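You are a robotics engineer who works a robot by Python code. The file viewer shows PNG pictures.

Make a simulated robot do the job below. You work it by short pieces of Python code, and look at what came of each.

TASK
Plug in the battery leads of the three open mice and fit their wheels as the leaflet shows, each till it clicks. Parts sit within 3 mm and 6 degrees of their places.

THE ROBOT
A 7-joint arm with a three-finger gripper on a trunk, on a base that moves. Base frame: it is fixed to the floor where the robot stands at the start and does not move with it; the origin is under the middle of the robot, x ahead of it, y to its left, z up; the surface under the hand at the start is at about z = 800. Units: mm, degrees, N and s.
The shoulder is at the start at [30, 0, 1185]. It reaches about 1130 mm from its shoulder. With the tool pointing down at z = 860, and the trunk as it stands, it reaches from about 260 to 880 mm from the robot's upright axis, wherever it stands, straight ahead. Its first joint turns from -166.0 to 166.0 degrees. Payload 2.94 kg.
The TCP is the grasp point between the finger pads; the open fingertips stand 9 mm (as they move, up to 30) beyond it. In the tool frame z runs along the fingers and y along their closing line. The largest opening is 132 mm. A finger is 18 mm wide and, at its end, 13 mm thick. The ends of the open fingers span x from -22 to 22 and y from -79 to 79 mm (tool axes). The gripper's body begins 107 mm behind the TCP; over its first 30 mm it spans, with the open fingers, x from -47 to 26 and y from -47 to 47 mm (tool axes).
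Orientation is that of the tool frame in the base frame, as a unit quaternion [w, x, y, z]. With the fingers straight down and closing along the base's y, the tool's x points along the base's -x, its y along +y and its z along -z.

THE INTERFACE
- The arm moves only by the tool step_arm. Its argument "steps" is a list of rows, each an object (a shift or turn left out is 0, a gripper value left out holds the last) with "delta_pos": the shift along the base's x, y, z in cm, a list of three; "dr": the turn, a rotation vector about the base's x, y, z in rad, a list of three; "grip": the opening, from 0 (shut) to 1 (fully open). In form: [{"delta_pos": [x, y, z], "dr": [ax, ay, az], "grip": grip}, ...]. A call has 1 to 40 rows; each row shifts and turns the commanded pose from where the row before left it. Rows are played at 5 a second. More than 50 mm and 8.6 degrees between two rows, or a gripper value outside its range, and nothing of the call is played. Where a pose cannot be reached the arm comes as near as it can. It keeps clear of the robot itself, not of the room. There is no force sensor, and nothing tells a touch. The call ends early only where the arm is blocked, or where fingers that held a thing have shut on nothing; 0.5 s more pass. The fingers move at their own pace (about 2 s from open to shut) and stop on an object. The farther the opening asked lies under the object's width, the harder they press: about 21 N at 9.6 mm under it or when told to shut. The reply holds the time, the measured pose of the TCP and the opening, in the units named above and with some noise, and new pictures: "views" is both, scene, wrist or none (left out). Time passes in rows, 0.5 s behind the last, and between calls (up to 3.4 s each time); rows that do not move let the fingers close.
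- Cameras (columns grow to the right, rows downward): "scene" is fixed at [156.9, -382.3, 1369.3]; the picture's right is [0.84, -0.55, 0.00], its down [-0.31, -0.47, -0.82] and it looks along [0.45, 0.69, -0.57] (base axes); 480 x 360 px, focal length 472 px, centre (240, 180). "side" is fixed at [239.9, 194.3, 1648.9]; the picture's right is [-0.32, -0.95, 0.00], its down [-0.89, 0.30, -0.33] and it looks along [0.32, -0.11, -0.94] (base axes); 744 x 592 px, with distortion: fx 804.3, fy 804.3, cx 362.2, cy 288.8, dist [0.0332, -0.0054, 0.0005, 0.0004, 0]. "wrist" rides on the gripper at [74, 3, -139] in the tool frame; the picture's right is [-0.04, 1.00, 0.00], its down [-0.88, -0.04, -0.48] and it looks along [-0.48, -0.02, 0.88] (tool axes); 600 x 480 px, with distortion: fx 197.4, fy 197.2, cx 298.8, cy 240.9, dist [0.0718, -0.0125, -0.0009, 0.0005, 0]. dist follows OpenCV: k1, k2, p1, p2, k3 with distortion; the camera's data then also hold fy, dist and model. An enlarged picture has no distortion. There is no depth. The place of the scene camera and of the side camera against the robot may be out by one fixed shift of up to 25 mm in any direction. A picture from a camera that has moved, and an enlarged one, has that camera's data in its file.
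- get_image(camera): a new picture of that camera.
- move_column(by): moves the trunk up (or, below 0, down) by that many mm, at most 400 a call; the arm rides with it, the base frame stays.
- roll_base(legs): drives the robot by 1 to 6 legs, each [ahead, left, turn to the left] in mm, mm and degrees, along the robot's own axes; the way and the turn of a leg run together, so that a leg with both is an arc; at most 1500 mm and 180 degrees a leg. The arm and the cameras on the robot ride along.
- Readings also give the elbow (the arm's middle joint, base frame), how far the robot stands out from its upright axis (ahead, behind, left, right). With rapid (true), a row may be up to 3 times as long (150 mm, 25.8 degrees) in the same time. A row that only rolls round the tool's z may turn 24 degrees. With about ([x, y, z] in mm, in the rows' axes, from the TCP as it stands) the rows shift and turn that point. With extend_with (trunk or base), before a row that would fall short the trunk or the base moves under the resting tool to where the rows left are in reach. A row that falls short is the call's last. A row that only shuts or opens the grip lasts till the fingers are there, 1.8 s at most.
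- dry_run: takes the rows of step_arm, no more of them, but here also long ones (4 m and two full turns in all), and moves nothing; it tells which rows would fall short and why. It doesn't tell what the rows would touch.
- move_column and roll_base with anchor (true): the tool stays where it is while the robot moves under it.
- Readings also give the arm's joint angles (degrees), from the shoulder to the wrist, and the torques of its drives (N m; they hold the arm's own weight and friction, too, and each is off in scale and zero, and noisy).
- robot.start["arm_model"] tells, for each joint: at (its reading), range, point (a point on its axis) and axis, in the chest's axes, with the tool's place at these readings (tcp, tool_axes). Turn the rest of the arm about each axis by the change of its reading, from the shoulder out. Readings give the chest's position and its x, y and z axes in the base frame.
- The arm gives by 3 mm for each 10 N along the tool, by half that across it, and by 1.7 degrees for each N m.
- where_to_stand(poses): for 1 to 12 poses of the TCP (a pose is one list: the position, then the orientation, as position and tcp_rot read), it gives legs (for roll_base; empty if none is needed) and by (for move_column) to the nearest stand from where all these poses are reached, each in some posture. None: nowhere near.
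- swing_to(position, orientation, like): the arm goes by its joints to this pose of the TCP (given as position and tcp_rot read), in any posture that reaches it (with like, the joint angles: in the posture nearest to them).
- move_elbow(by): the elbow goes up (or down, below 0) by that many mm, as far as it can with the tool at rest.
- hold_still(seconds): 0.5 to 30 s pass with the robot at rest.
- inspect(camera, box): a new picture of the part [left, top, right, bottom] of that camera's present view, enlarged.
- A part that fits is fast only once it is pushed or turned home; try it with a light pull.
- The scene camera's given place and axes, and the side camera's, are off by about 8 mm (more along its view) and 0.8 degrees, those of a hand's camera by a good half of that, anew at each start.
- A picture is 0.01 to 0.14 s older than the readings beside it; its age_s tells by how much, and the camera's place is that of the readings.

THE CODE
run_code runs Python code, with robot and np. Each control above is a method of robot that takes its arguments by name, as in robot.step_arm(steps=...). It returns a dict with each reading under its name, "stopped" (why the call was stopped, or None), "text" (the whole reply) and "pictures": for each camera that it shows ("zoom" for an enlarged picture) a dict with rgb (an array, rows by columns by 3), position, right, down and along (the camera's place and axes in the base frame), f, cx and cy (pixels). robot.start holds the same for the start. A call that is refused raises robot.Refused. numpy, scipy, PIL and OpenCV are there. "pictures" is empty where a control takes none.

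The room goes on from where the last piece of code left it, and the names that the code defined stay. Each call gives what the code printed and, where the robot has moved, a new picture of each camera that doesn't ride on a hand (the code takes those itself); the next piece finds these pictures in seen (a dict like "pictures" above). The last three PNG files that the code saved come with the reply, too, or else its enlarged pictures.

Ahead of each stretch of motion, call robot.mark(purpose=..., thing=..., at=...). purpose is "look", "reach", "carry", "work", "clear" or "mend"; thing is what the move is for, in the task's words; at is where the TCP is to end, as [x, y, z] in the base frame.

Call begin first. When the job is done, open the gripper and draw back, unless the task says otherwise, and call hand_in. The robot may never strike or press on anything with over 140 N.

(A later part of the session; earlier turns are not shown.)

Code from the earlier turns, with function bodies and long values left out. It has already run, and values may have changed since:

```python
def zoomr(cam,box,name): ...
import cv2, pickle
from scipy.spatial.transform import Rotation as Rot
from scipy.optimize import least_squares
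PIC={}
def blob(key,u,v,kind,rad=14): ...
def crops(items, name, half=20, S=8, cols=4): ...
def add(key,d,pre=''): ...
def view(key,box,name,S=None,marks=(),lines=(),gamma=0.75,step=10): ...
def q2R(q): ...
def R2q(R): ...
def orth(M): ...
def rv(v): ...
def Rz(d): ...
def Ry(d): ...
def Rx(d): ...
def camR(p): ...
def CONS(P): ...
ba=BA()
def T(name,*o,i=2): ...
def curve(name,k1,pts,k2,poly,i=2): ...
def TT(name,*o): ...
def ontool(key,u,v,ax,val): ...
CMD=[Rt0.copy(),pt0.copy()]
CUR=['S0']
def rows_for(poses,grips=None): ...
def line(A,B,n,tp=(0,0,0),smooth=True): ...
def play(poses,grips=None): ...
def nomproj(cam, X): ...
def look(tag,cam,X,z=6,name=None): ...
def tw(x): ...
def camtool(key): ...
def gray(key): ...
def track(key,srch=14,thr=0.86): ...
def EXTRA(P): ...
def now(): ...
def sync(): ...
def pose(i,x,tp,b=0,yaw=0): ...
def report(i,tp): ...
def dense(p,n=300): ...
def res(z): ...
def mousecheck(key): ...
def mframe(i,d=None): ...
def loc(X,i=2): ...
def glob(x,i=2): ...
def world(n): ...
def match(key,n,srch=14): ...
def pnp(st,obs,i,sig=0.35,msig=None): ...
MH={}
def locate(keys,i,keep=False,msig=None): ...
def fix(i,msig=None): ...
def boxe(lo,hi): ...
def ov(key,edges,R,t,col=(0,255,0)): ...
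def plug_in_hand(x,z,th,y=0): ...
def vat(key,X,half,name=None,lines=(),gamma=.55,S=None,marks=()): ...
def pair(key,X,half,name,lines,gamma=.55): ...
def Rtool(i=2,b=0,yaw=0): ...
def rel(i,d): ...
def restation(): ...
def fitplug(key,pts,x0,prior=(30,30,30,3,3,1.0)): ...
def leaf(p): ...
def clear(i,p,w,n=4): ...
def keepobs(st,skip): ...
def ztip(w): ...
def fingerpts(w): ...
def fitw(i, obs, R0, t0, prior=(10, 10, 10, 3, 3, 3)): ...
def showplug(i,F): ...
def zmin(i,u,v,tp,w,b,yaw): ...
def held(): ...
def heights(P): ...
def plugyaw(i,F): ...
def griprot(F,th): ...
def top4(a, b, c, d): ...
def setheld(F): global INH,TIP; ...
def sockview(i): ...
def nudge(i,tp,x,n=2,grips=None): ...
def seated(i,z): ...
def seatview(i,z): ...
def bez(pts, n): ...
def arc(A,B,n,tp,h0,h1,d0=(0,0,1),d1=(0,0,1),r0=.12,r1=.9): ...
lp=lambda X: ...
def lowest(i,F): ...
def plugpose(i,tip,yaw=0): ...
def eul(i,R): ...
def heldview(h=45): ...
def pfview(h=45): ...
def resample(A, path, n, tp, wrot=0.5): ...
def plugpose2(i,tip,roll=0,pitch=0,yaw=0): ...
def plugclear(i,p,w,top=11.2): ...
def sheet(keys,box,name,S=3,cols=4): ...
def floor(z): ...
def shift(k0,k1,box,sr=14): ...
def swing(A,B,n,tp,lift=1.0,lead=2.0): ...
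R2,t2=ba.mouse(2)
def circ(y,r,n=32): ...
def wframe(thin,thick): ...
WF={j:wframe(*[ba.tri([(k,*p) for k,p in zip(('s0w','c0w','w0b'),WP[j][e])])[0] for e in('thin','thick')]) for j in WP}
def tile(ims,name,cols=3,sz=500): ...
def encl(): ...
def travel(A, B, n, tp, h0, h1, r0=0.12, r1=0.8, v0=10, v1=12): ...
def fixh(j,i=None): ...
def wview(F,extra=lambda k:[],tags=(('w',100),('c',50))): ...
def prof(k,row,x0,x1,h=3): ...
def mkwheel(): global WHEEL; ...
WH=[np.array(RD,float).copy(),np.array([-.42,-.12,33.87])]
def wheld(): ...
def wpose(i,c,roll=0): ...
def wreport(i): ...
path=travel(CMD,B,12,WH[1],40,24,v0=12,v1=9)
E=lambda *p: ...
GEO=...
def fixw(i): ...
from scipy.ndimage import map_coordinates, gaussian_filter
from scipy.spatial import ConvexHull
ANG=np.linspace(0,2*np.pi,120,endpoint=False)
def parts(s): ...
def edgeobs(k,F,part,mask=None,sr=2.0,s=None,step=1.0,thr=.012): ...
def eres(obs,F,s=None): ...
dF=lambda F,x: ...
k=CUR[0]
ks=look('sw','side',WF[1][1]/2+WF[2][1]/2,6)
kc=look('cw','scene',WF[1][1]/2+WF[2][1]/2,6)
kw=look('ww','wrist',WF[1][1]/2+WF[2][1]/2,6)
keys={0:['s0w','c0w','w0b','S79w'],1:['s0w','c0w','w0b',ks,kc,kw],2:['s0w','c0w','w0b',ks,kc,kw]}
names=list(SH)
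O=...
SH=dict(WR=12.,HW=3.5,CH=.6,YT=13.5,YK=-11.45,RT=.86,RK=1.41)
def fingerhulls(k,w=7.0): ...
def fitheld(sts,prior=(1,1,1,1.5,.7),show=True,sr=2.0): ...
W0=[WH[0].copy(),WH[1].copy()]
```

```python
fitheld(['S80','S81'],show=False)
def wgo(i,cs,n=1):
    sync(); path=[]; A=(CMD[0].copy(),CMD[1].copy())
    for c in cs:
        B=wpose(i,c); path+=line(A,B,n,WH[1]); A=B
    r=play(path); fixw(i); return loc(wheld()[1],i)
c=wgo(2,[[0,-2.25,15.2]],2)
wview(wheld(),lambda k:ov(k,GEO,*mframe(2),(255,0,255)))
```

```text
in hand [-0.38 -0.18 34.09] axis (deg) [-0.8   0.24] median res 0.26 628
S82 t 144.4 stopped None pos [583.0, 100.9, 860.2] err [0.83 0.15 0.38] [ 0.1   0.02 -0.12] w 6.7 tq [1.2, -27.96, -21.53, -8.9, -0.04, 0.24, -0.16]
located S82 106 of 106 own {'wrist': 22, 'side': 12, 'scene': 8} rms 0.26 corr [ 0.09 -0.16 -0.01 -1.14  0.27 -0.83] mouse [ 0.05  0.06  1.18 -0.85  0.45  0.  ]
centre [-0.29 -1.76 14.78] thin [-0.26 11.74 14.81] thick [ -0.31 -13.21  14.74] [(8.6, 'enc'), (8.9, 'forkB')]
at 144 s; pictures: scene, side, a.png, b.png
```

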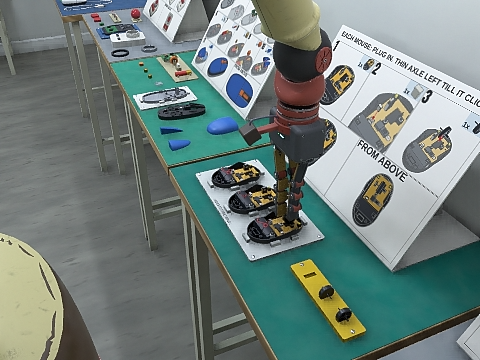

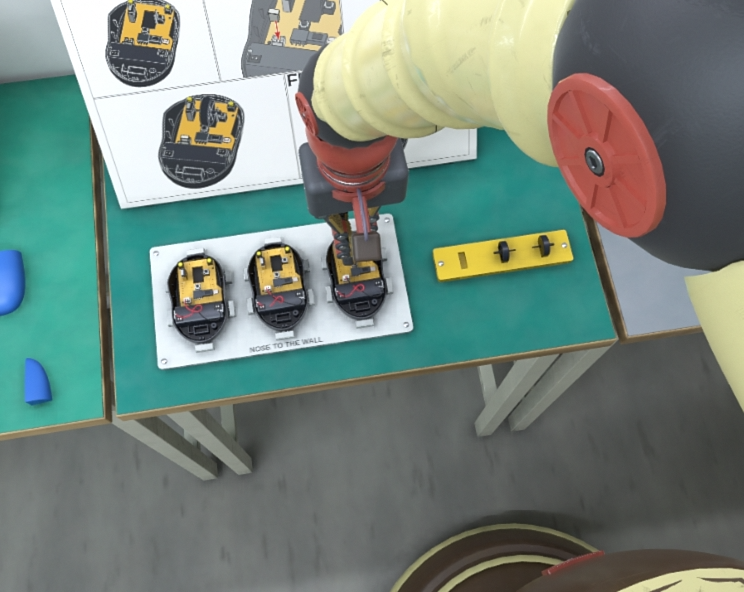

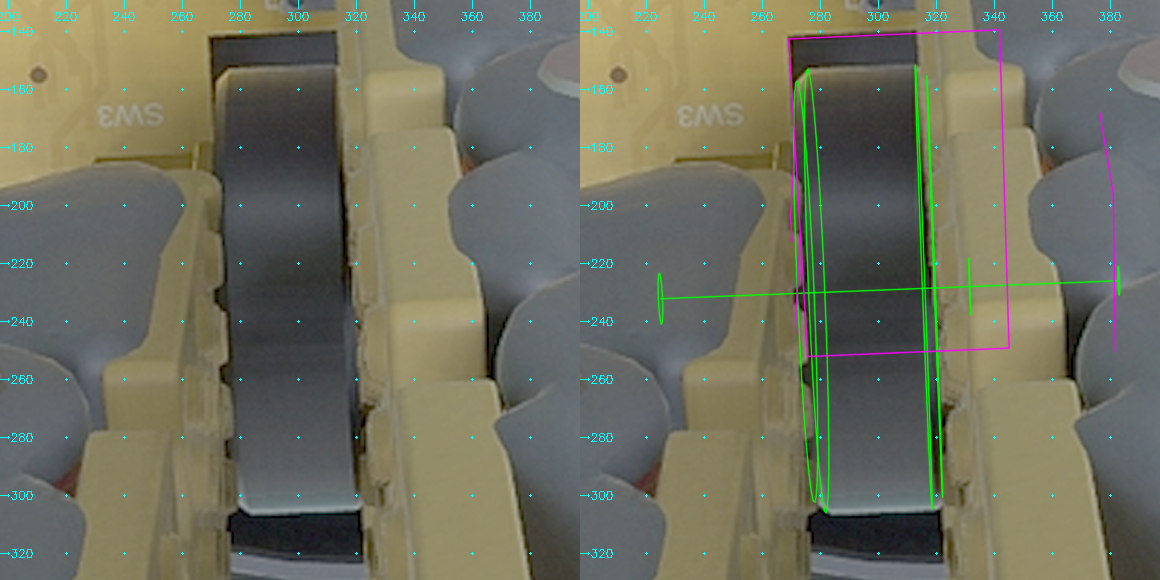

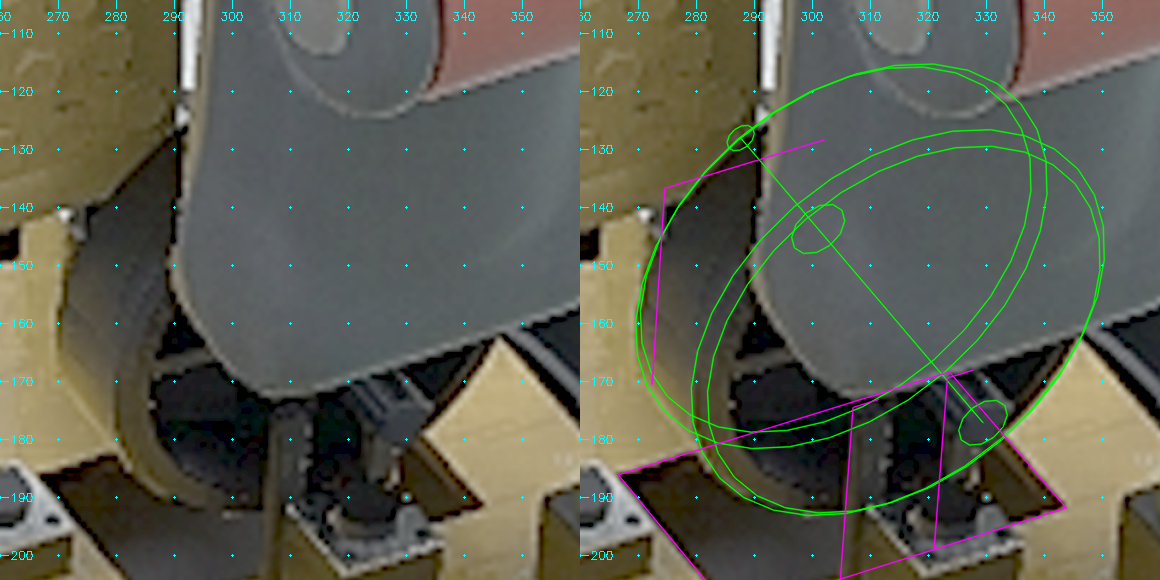

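```python
c=wgo(2,[[0,-2.55,14.7],[0,-2.65,12.4],[0,-2.45,9.7],[0,-2.3,8.6]],1)
wview(wheld(),lambda k:ov(k,GEO,*mframe(2),(255,0,255))); print(shift('S82w',CUR[0]+'w',[272,148,300,160],4))
```

```text
S83 t 145.3 stopped None pos [581.2, 100.3, 856.3] err [-0.95 -0.41  3.1 ] [ 0.09 -0.21 -0.11] w 6.7 tq [1.1, -25.47, -20.06, -8.02, 0.21, -0.25, -0.11]
located S83 100 of 101 own {'wrist': 23, 'side': 11, 'scene': 6} rms 0.22 corr [-0.01  0.03  0.01  1.27 -0.47  0.65] mouse [ 0.09  0.13  0.81 -0.84  0.19 -0.03]
centre [ 0.53 -2.59 12.43] thin [ 0.46 10.91 12.43] thick [  0.58 -14.04  12.42] [(6.2, 'enc'), (7.1, 'forkB')]
(4.0, -0.25, 0.78)
at 145 s; pictures: scene, side, a.png, b.png
```

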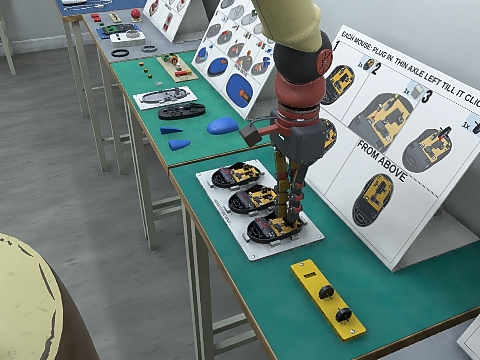

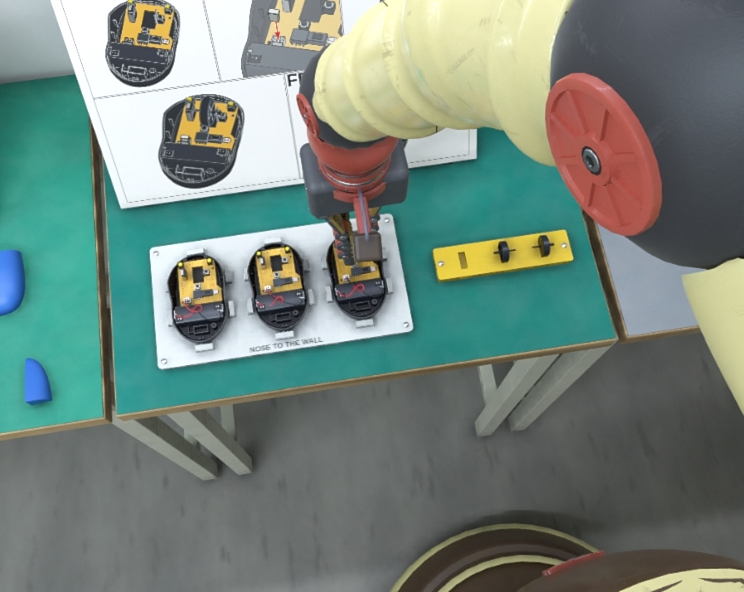

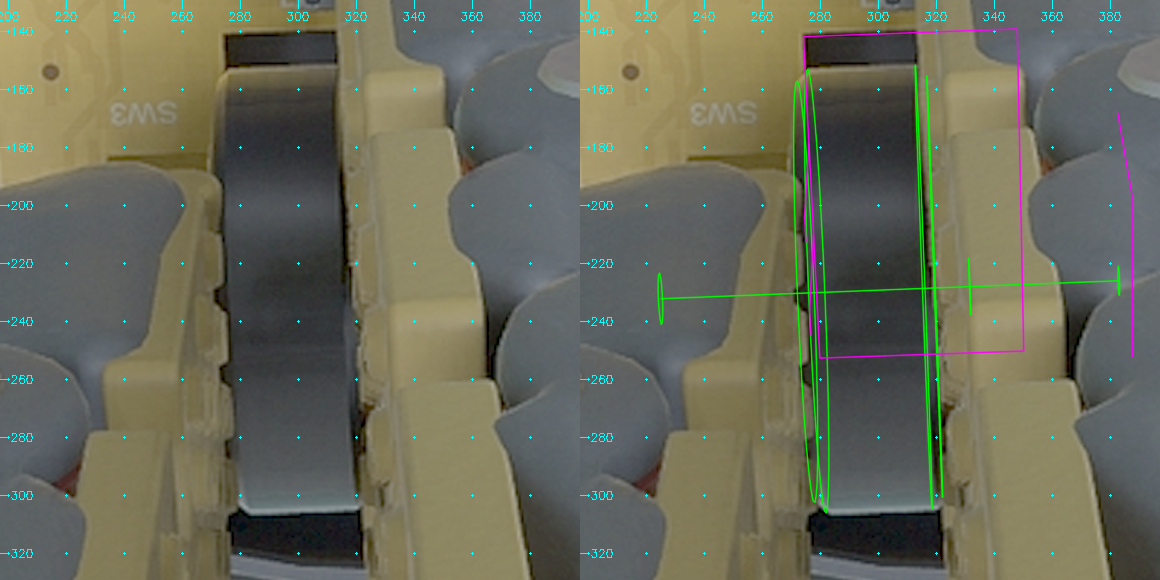

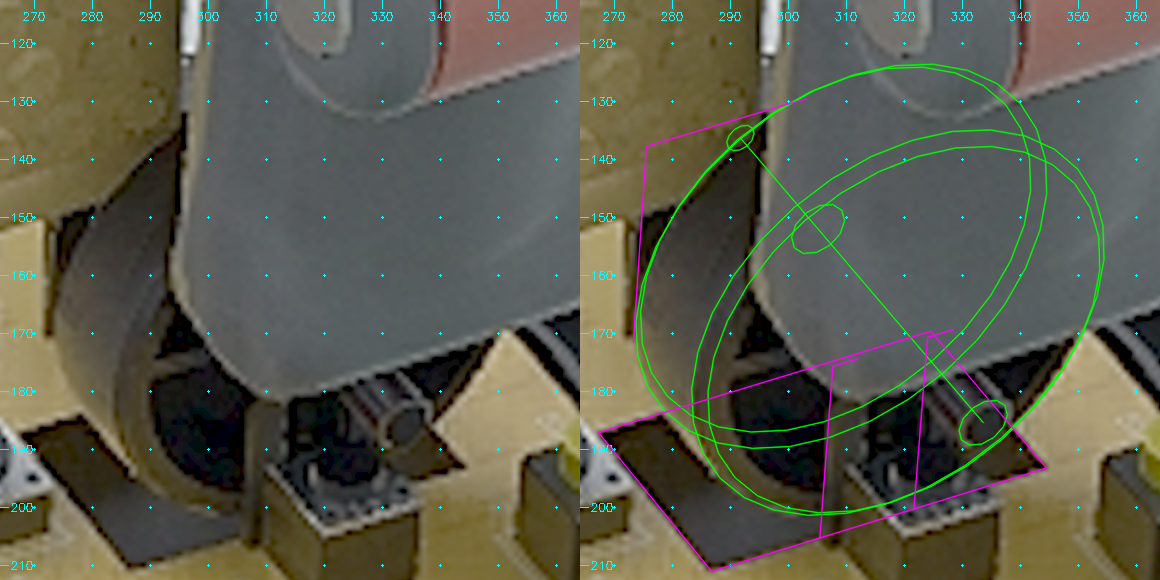

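```python
W1=[WH[0].copy(),WH[1].copy()]; fitheld([CUR[0]],show=False); wreport(2)
k=CUR[0]
PR=E((-3.5,-7,0),(-3.5,-7,11.4),(-2,-7,11.4),(-2,-7,5))+E((2,-7,5),(2,-7,11.4),(3.5,-7,11.4),(3.5,-7,5))+E((2,-6,5),(2,-6,11.4),(2,-7,11.4))
def avg(tag,cam,X,n=6):
    ks=[look(tag,cam,X,6)]; acc=np.asarray(PIC[ks[0]]['rgb']).astype(float)
    for j in range(n-1): acc+=np.asarray(PIC[look('tmp',cam,X,6)]['rgb'])
    PIC[ks[0]]['rgb']=(acc/n).round().astype(np.uint8); return ks[0]
kk=avg('ca','scene',glob([0,-5,8],2),3)
X=glob([0,-7,7],2)
tile([vat(kk,X,28,None,(),.45,S=12),vat(kk,X,28,None,ov(kk,PR+GEO[:4],*mframe(2),(255,0,255))+ov(kk,WHEEL+circ(-4.4,1.41,16),*wheld()),.45,S=12),
      vat('S78e2',X,28,None,(),.45,S=12),vat('S78e2',X,28,None,ov('S78e2',PR+GEO[:4],*mframe(2,MH['S81']['MP'][2]),(255,0,255)),.45,S=12)],'a.png',2,650)
pair(k+'s',glob([-3,-3,6],2),90,'b.png',ov(k+'s',PR+GEO[:4],*mframe(2),(255,0,255))+ov(k+'s',WHEEL,*wheld()))
pair('S78e3',glob([0,-6,3],1),55,'c.png',ov('S78e3',PR+GEO[:8],*mframe(1),(255,0,255)))
```

```text
in hand [-0.43 -0.17 34.16] axis (deg) [-0.96 -0.48] median res 0.41 302
centre [ 0.58 -2.58 12.36] thin [ 0.56 10.92 12.54] thick [  0.61 -14.03  12.22] [(6.2, 'enc'), (7.1, 'forkB')]
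at 145 s; pictures: a.png, b.png, c.png
```

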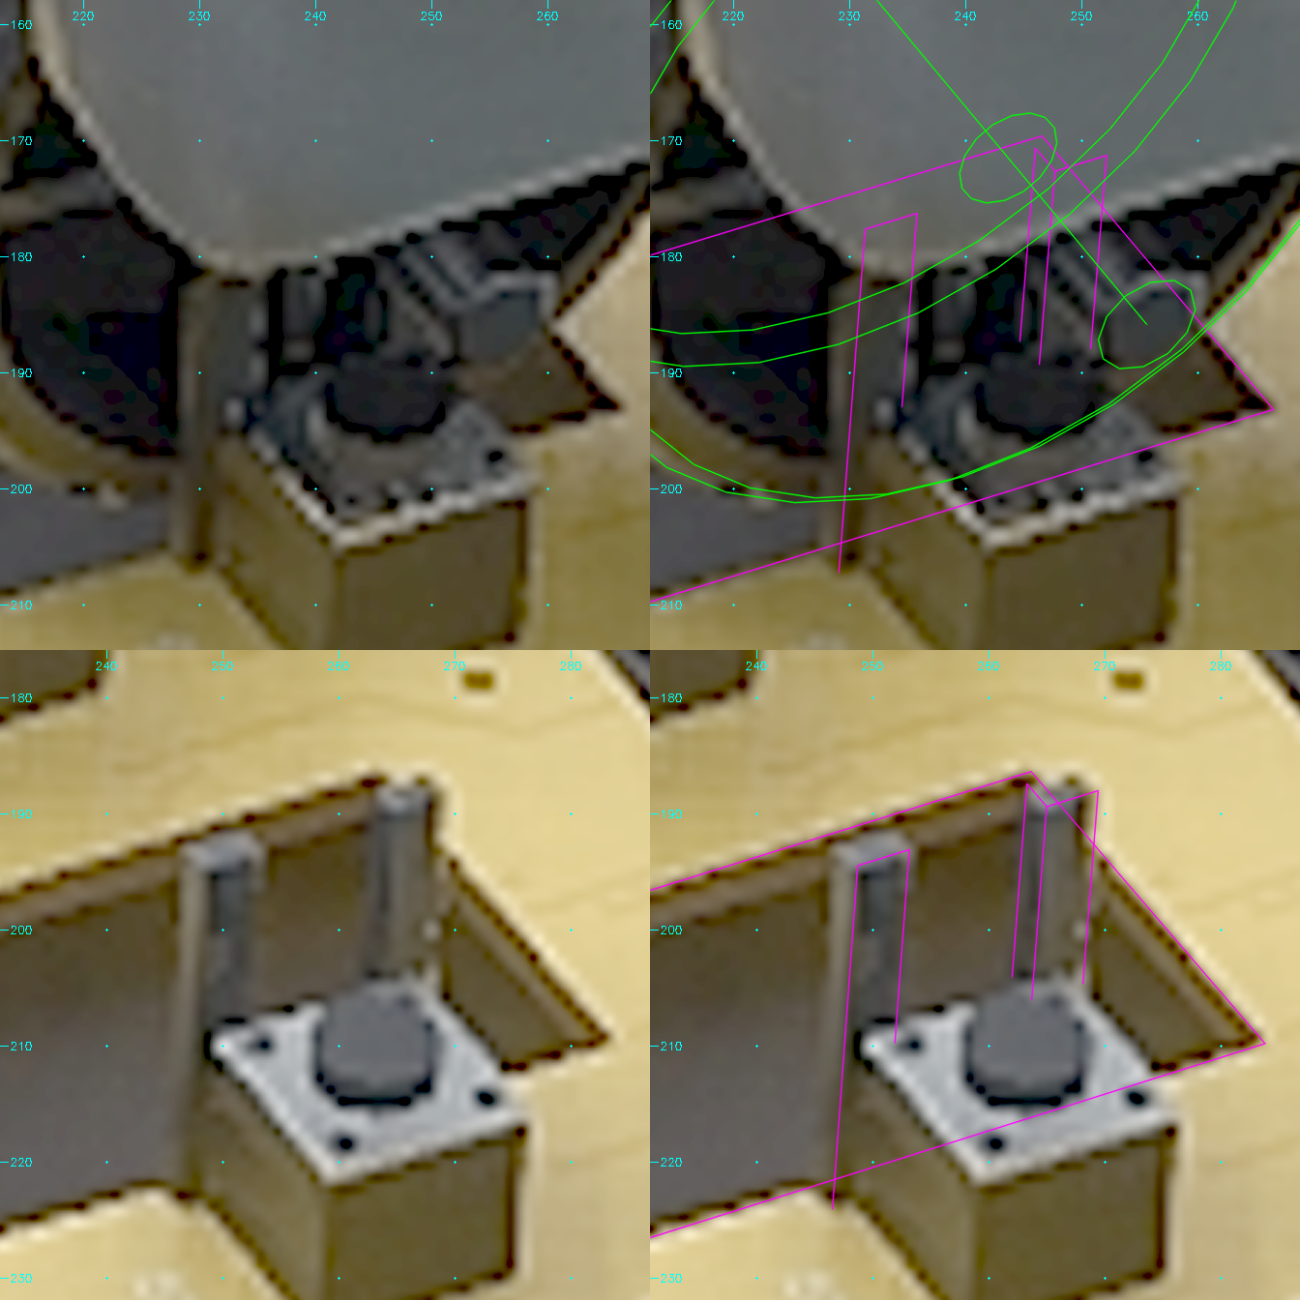

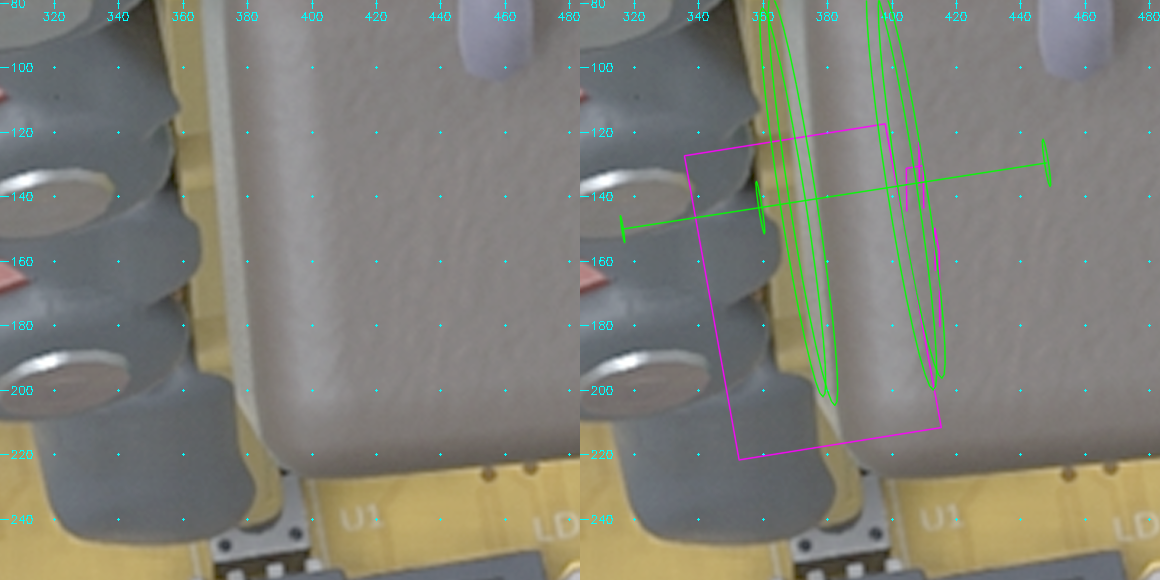

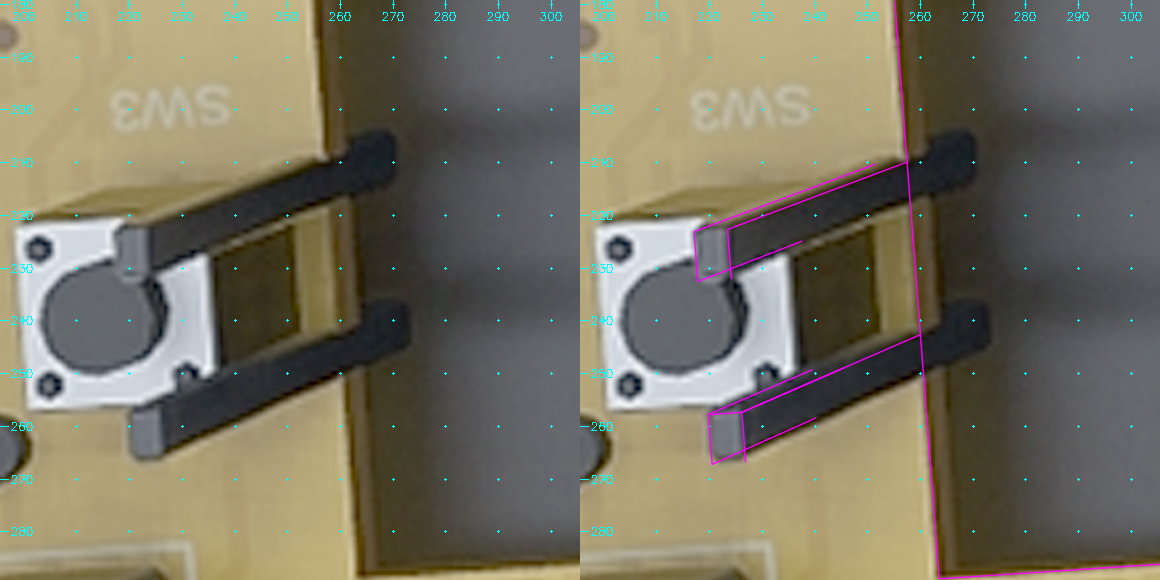

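```python
WH[:]=[W1[0].copy(),W1[1].copy()]
robot.mark(purpose='mend',thing='wheel of the right mouse',at=wpose(2,[0,-2.15,8.45])[1].tolist())
r=play([rel(2,[-.2,.1,3.2]),rel(2,[-.53,.25,4.0])]); fixw(2); c=loc(wheld()[1],2)
wview(wheld(),lambda k:ov(k,GEO,*mframe(2),(255,0,255)))
```

```text
S84 t 145.9 stopped None pos [583.2, 99.6, 857.8] err [ 1.53 -1.44  0.6 ] [-0.02 -0.09  0.46] w 6.7 tq [-0.06, -28.22, -20.37, -7.74, 0.22, -0.02, -0.04]
located S84 104 of 104 own {'wrist': 23, 'side': 12, 'scene': 8} rms 0.25 corr [ 0.05  0.03 -0.09 -0.57  0.79 -0.67] mouse [ 0.03  0.04  0.95 -0.62  0.51 -0.01]
centre [ 0.32 -2.45 12.54] thin [ 0.18 11.05 12.54] thick [  0.44 -13.9   12.54] [(6.3, 'enc'), (7.3, 'forkB')]
at 146 s; pictures: scene, side, a.png, b.png
```

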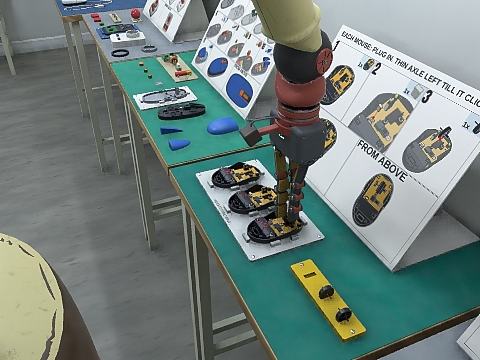

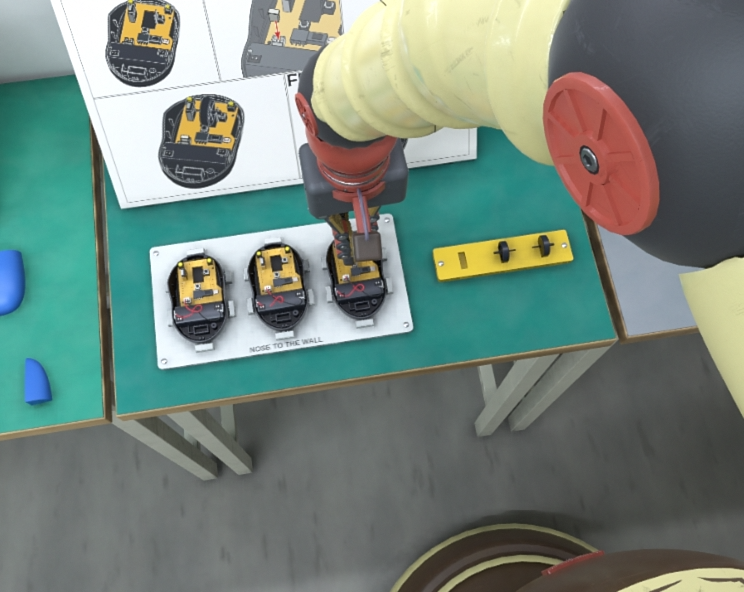

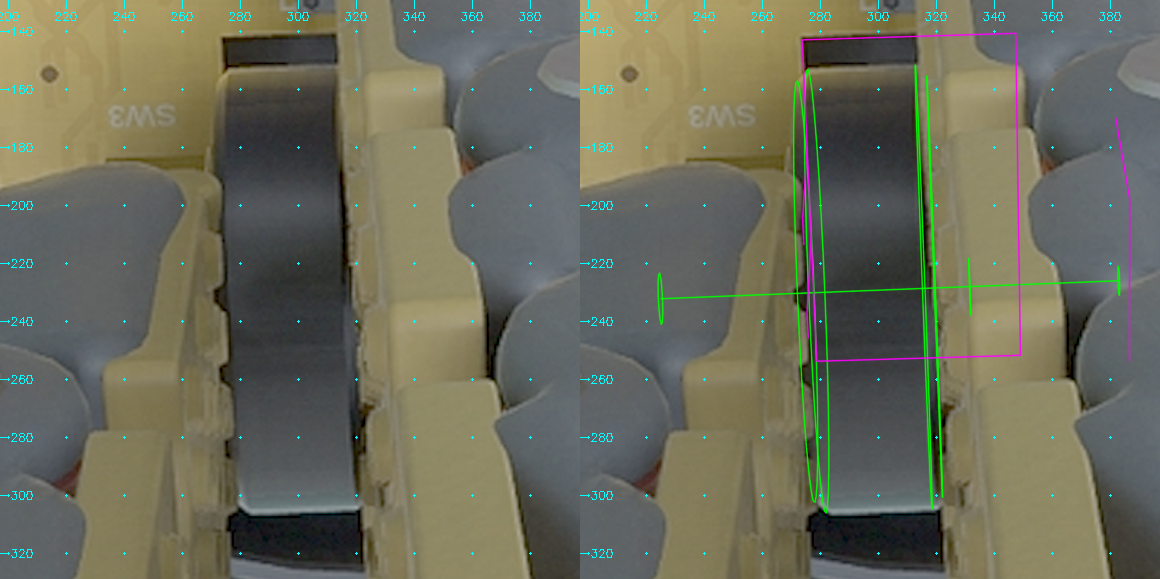

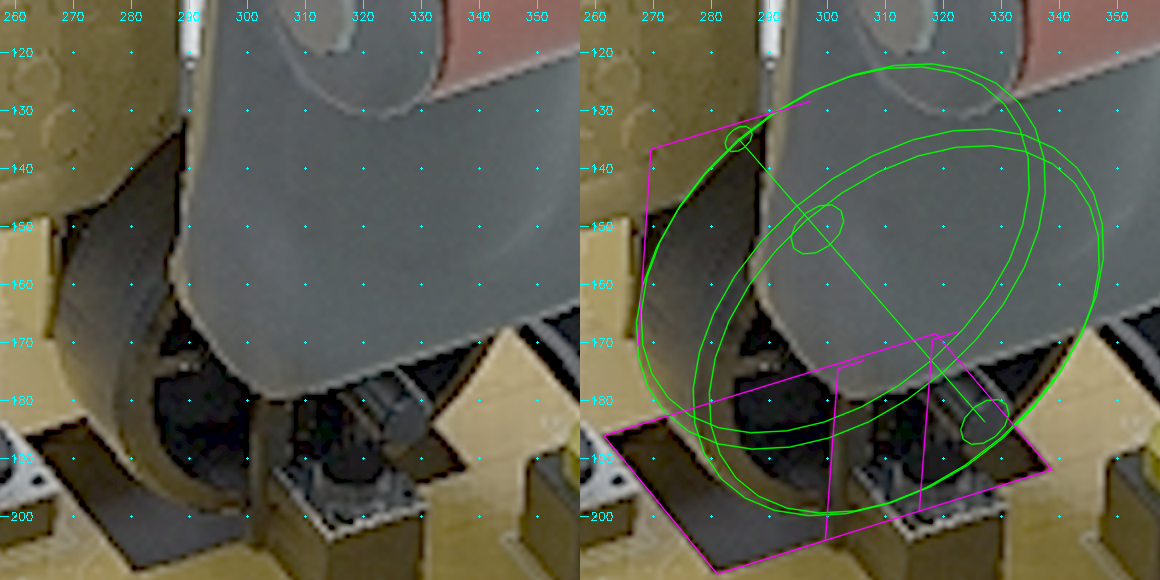

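```python
c=wgo(2,[[-.15,-2.1,12.9],[-.15,-2.1,11.6],[-.1,-2.15,9.8]],1)
wview(wheld(),lambda k:ov(k,GEO,*mframe(2),(255,0,255)))
```

```text
S85 t 146.7 stopped None pos [582.0, 99.8, 857.8] err [-0.29 -0.97  3.41] [-0.13  0.03 -0.11] w 6.7 tq [0.74, -25.84, -19.13, -7.8, -0.06, -0.49, 0.0]
located S85 91 of 91 own {'wrist': 18, 'side': 9, 'scene': 6} rms 0.22 corr [ 0.08  0.06  0.01 -0.52  1.01 -0.58] mouse [ 0.09  0.07  0.91 -0.45  0.45 -0.03]
centre [-1.13 -2.18 12.67] thin [-1.12 11.32 12.63] thick [ -1.15 -13.63  12.7 ] [(6.4, 'enc'), (7.4, 'forkB')]
at 147 s; pictures: scene, side, a.png, b.png
```

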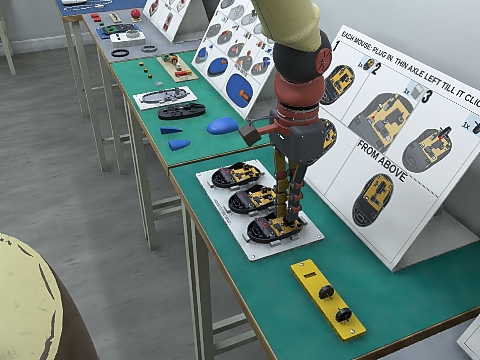

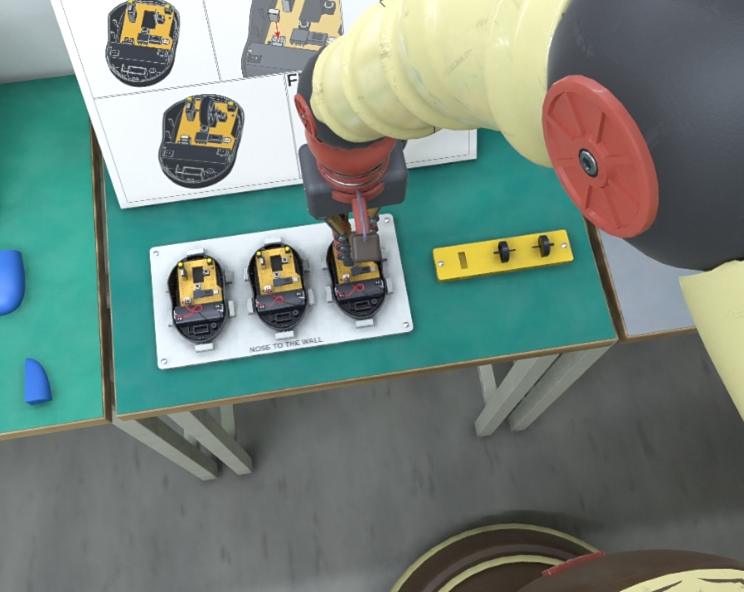

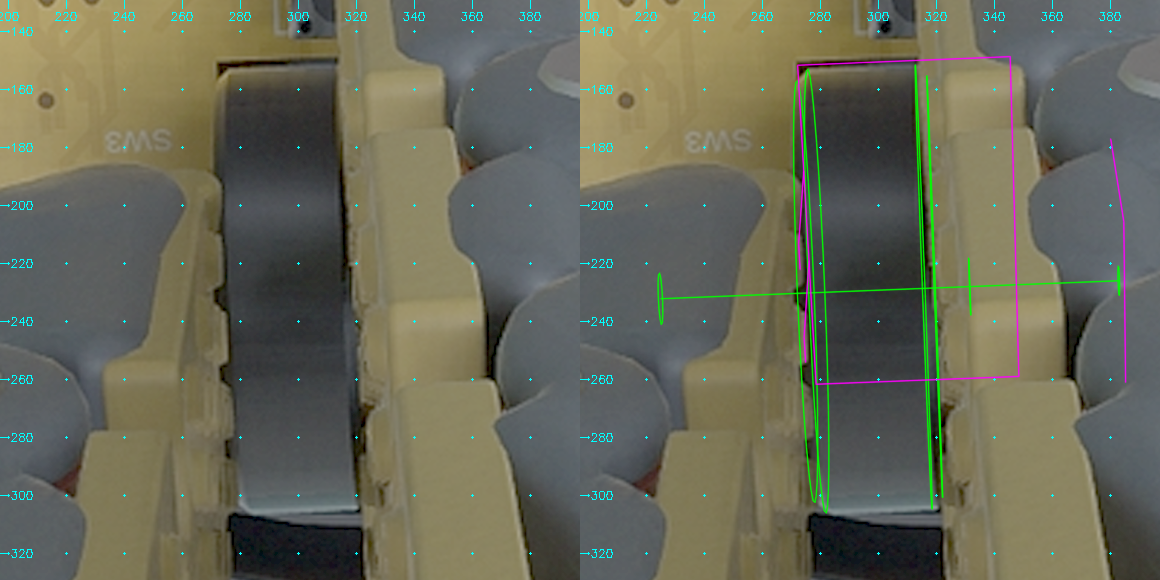

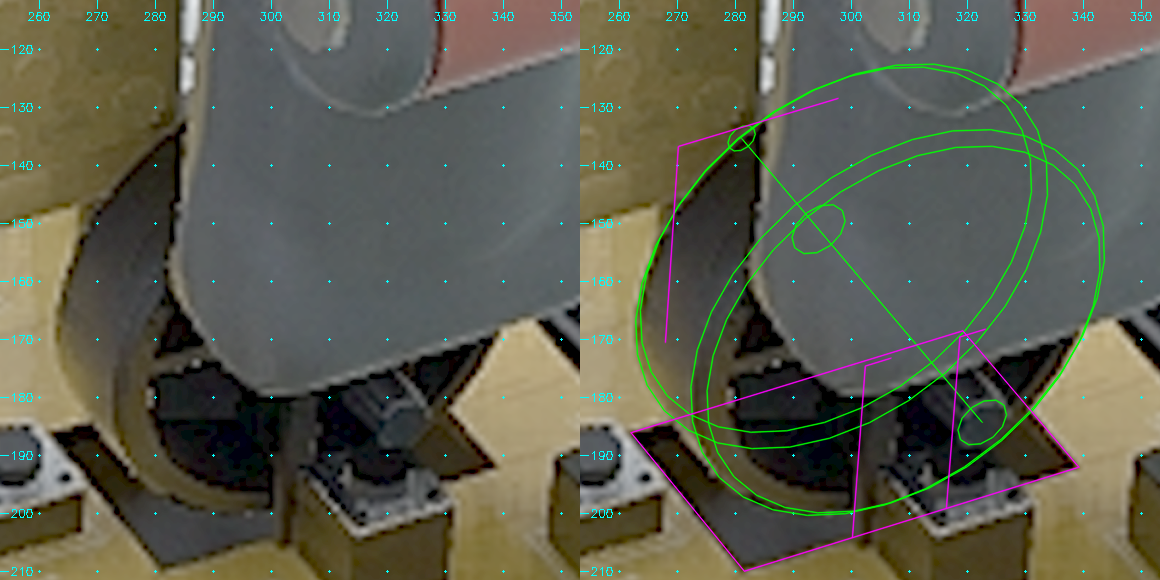

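```python
def ksync(g=.4):
    R,t=now(); a=CMD[1]+CMD[0]@WH[1]; b=t+R@WH[1]; g=np.ones(3)*g; Rm=ba.mouse(1)[0]
    CMD[0]=rv(g.min()*Rot.from_matrix(R@CMD[0].T).as_rotvec())@CMD[0]; CMD[1]=a+Rm@(g*((b-a)@Rm))-CMD[0]@WH[1]
def wcmd(i): return loc(CMD[1]+CMD[0]@WH[1],i)
def wgo(i,cs,n=1):
    path=[]; A=(CMD[0].copy(),CMD[1].copy())
    for c in cs:
        B=wpose(i,c); path+=line(A,B,n,WH[1]); A=B
    r=play(path); fixw(i); c=loc(wheld()[1],i); print('aim',wcmd(i),'error',c-wcmd(i)); return c
print(wcmd(2)); CMD[1]=CMD[1]+ba.mouse(2)[0]@np.array([-.68,0,.08]); print(wcmd(2))
c=wgo(2,[[-.6,-2.15,11.2],[-.1,-2.15,11.2],[-.1,-2.15,10.4],[-.1,-2.2,8.45]],1)
wview(wheld(),lambda k:ov(k,GEO,*mframe(2),(255,0,255)))
```

```text
[-0.27 -2.06  9.84]
[-0.95 -2.05  9.92]
S86 t 147.7 stopped None pos [582.2, 100.2, 858.0] err [-0.24 -0.41  5.  ] [-0.24  0.04 -0.07] w 6.7 tq [0.19, -24.87, -19.67, -7.55, -0.11, -0.53, 0.01]
located S86 91 of 91 own {'wrist': 18, 'side': 9, 'scene': 6} rms 0.23 corr [ 0.12  0.1  -0.    0.53  0.12 -0.95] mouse [ 0.16  0.15  0.91  0.81  0.12 -0.06]
centre [-1.11 -2.15 12.57] thin [-1.1  11.35 12.5 ] thick [ -1.13 -13.6   12.63] [(6.3, 'enc'), (7.3, 'forkB')]
aim [-1.36 -1.83  8.52] error [ 0.25 -0.32  4.05]
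at 148 s; pictures: scene, side, a.png, b.png
```

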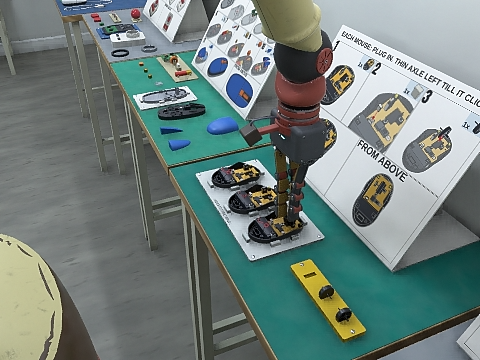

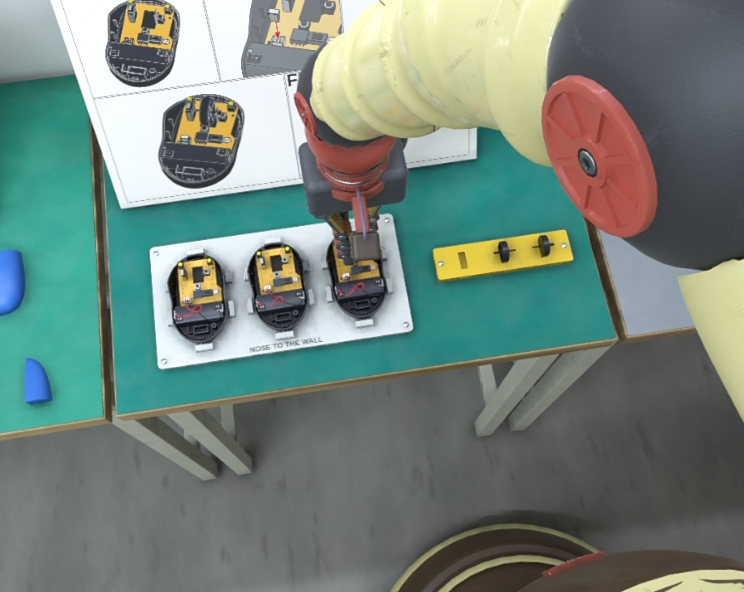

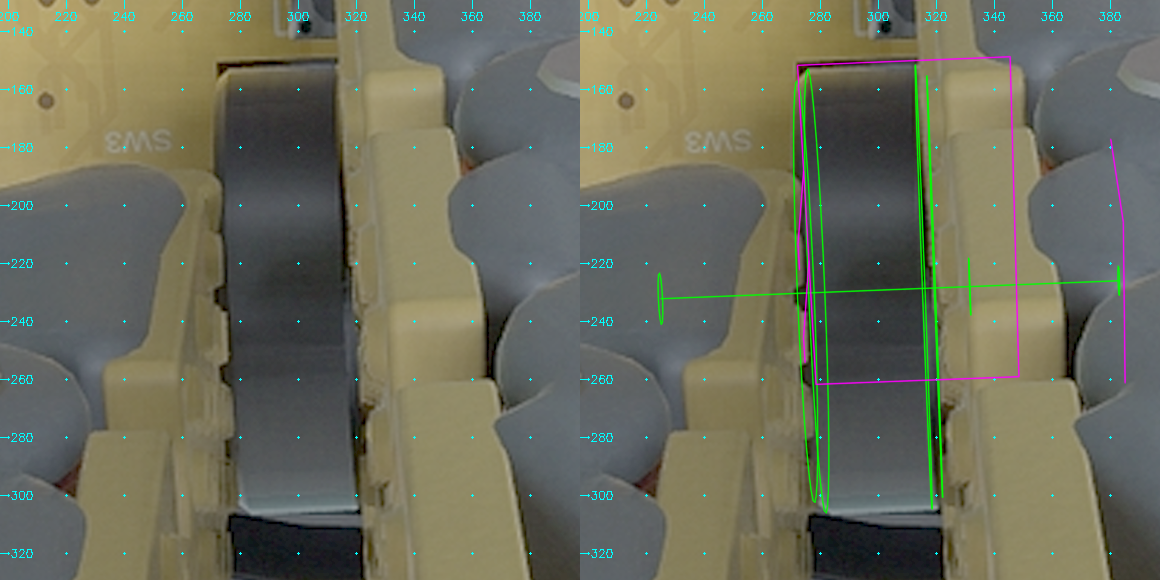

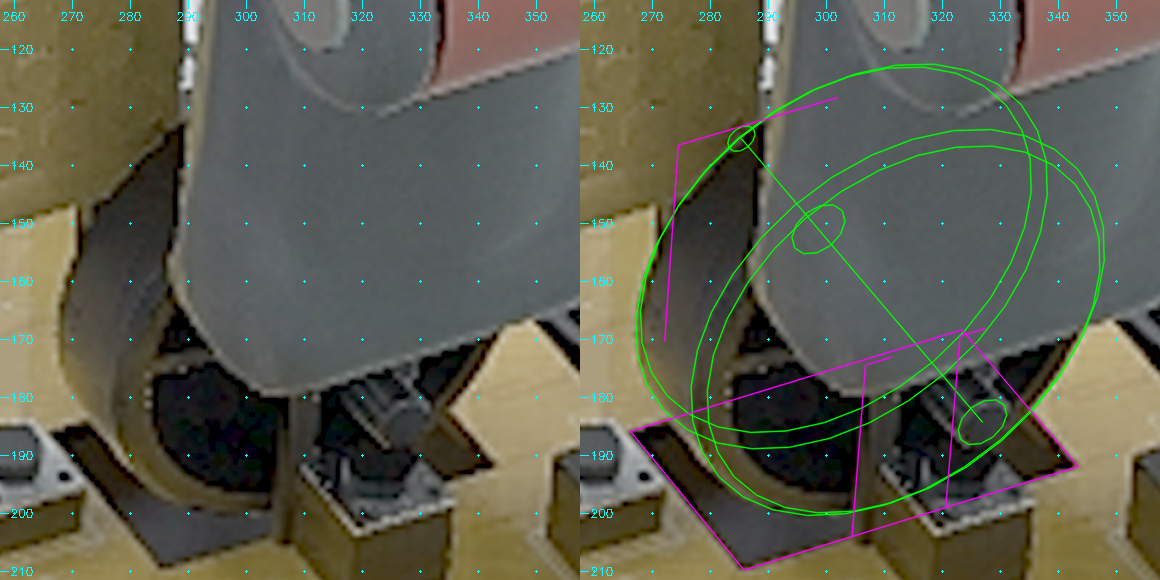

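```python
ksync([.3,.3,0]); v=wcmd(2)[1]; print(wcmd(2))
c=wgo(2,[[-.8,v,11.6],[-.1,v,11.9],[.25,v,11.0],[.1,v,9.6]],1)
wview(wheld(),lambda k:ov(k,GEO,*mframe(2),(255,0,255)))
```

```text
[-1.29 -1.93  8.52]
S87 t 149.2 stopped None pos [583.1, 98.9, 854.8] err [-0.77 -1.39  0.72] [-0.13  0.03 -0.07] w 6.7 tq [1.03, -28.61, -21.05, -8.4, -0.11, 0.12, 0.01]
located S87 89 of 89 own {'wrist': 18, 'side': 9, 'scene': 7} rms 0.23 corr [ 0.13  0.01 -0.    0.46  0.64 -0.73] mouse [ 0.03 -0.03  0.9   0.78  0.04 -0.02]
centre [-0.07 -2.66  9.45] thin [-0.05 10.84  9.44] thick [ -0.08 -14.11   9.46] [(3.2, 'enc'), (4.2, 'forkB')]
aim [ 0.16 -1.87  9.46] error [-0.22 -0.79 -0.01]
at 149 s; pictures: scene, side, a.png, b.png
```

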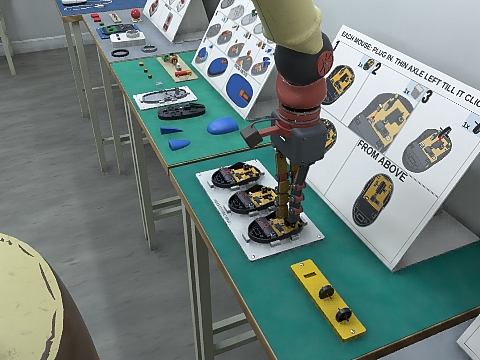

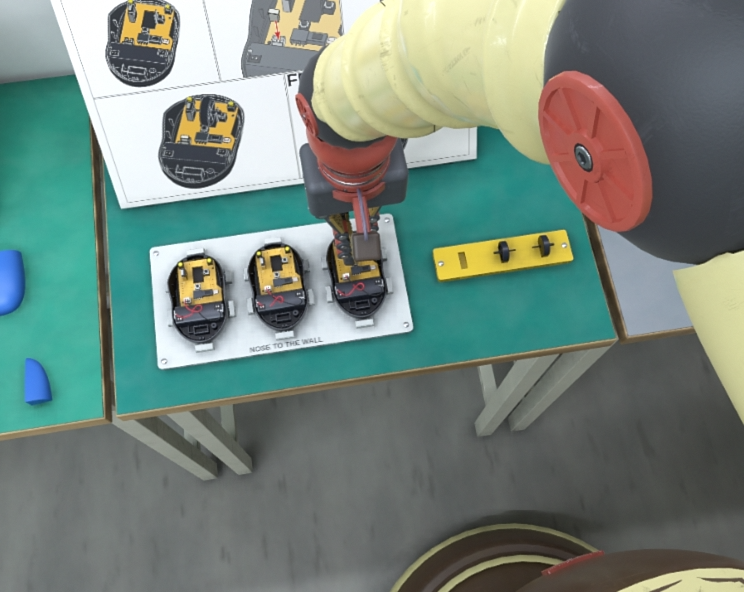

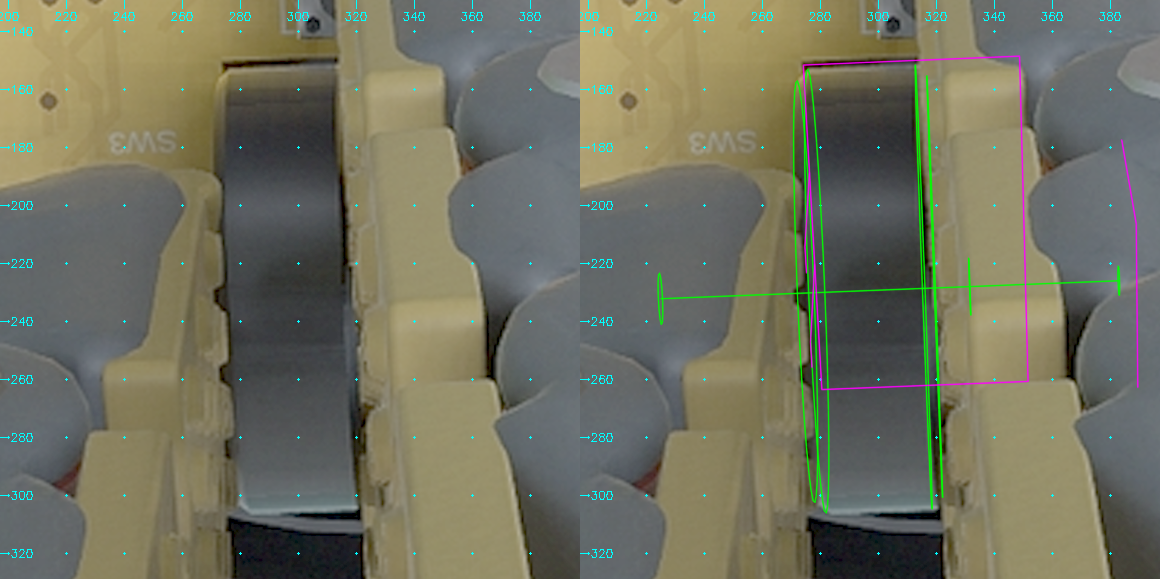

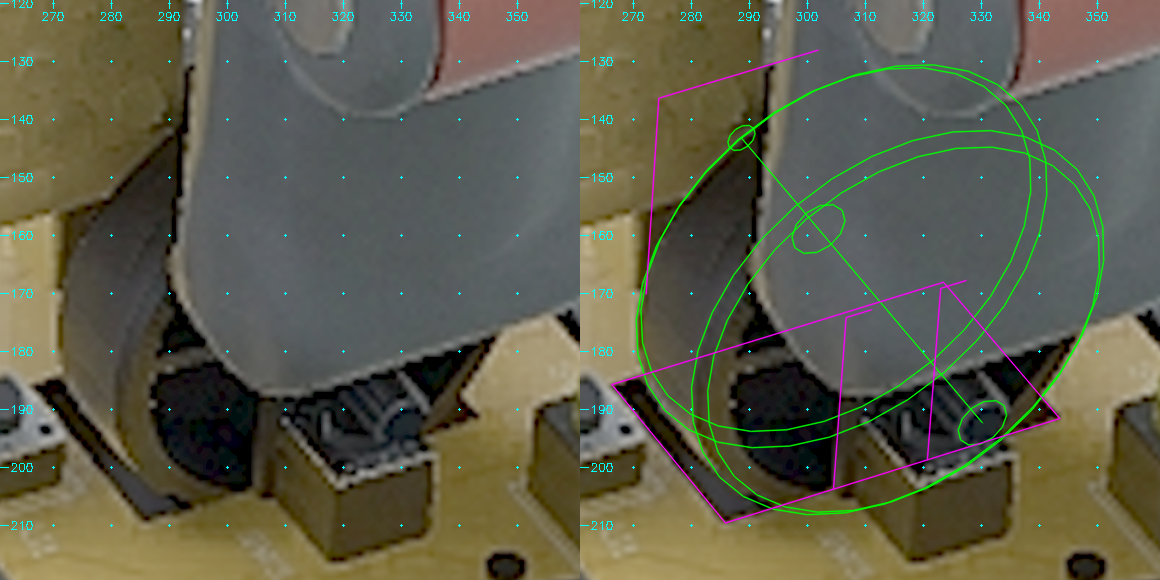

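```python
ksync(.4)
robot.mark(purpose='work',thing='wheel of the right mouse: thin axle left till it clicks',at=wpose(2,[-.05,1.2,8.45])[1].tolist())
c=wgo(2,[[-.05,-2.3,8.6],[-.05,-2.0,8.45],[-.05,-1.2,8.45],[-.05,-.3,8.45]],1)
wview(wheld(),lambda k:ov(k,GEO,*mframe(2),(255,0,255)))
```

```text
S88 t 150.2 stopped None pos [584.8, 101.4, 853.9] err [ 0.9  -0.47  0.83] [-0.24  0.04 -0.06] w 6.7 tq [-0.8, -28.99, -20.82, -8.07, -0.03, 0.06, 0.07]
located S88 87 of 87 own {'wrist': 18, 'side': 9, 'scene': 5} rms 0.31 corr [ 0.16 -0.   -0.03 -0.89  0.13 -0.86] mouse [ 0.08 -0.03  1.65  0.8   0.24 -0.05]
centre [-0.04 -1.28  8.45] thin [ 0.16 12.22  8.41] thick [ -0.21 -12.73   8.49] [(2.2, 'enc'), (2.6, 'forkB')]
aim [-0.08 -0.88  8.48] error [ 0.04 -0.39 -0.03]
at 150 s; pictures: scene, side, a.png, b.png
```

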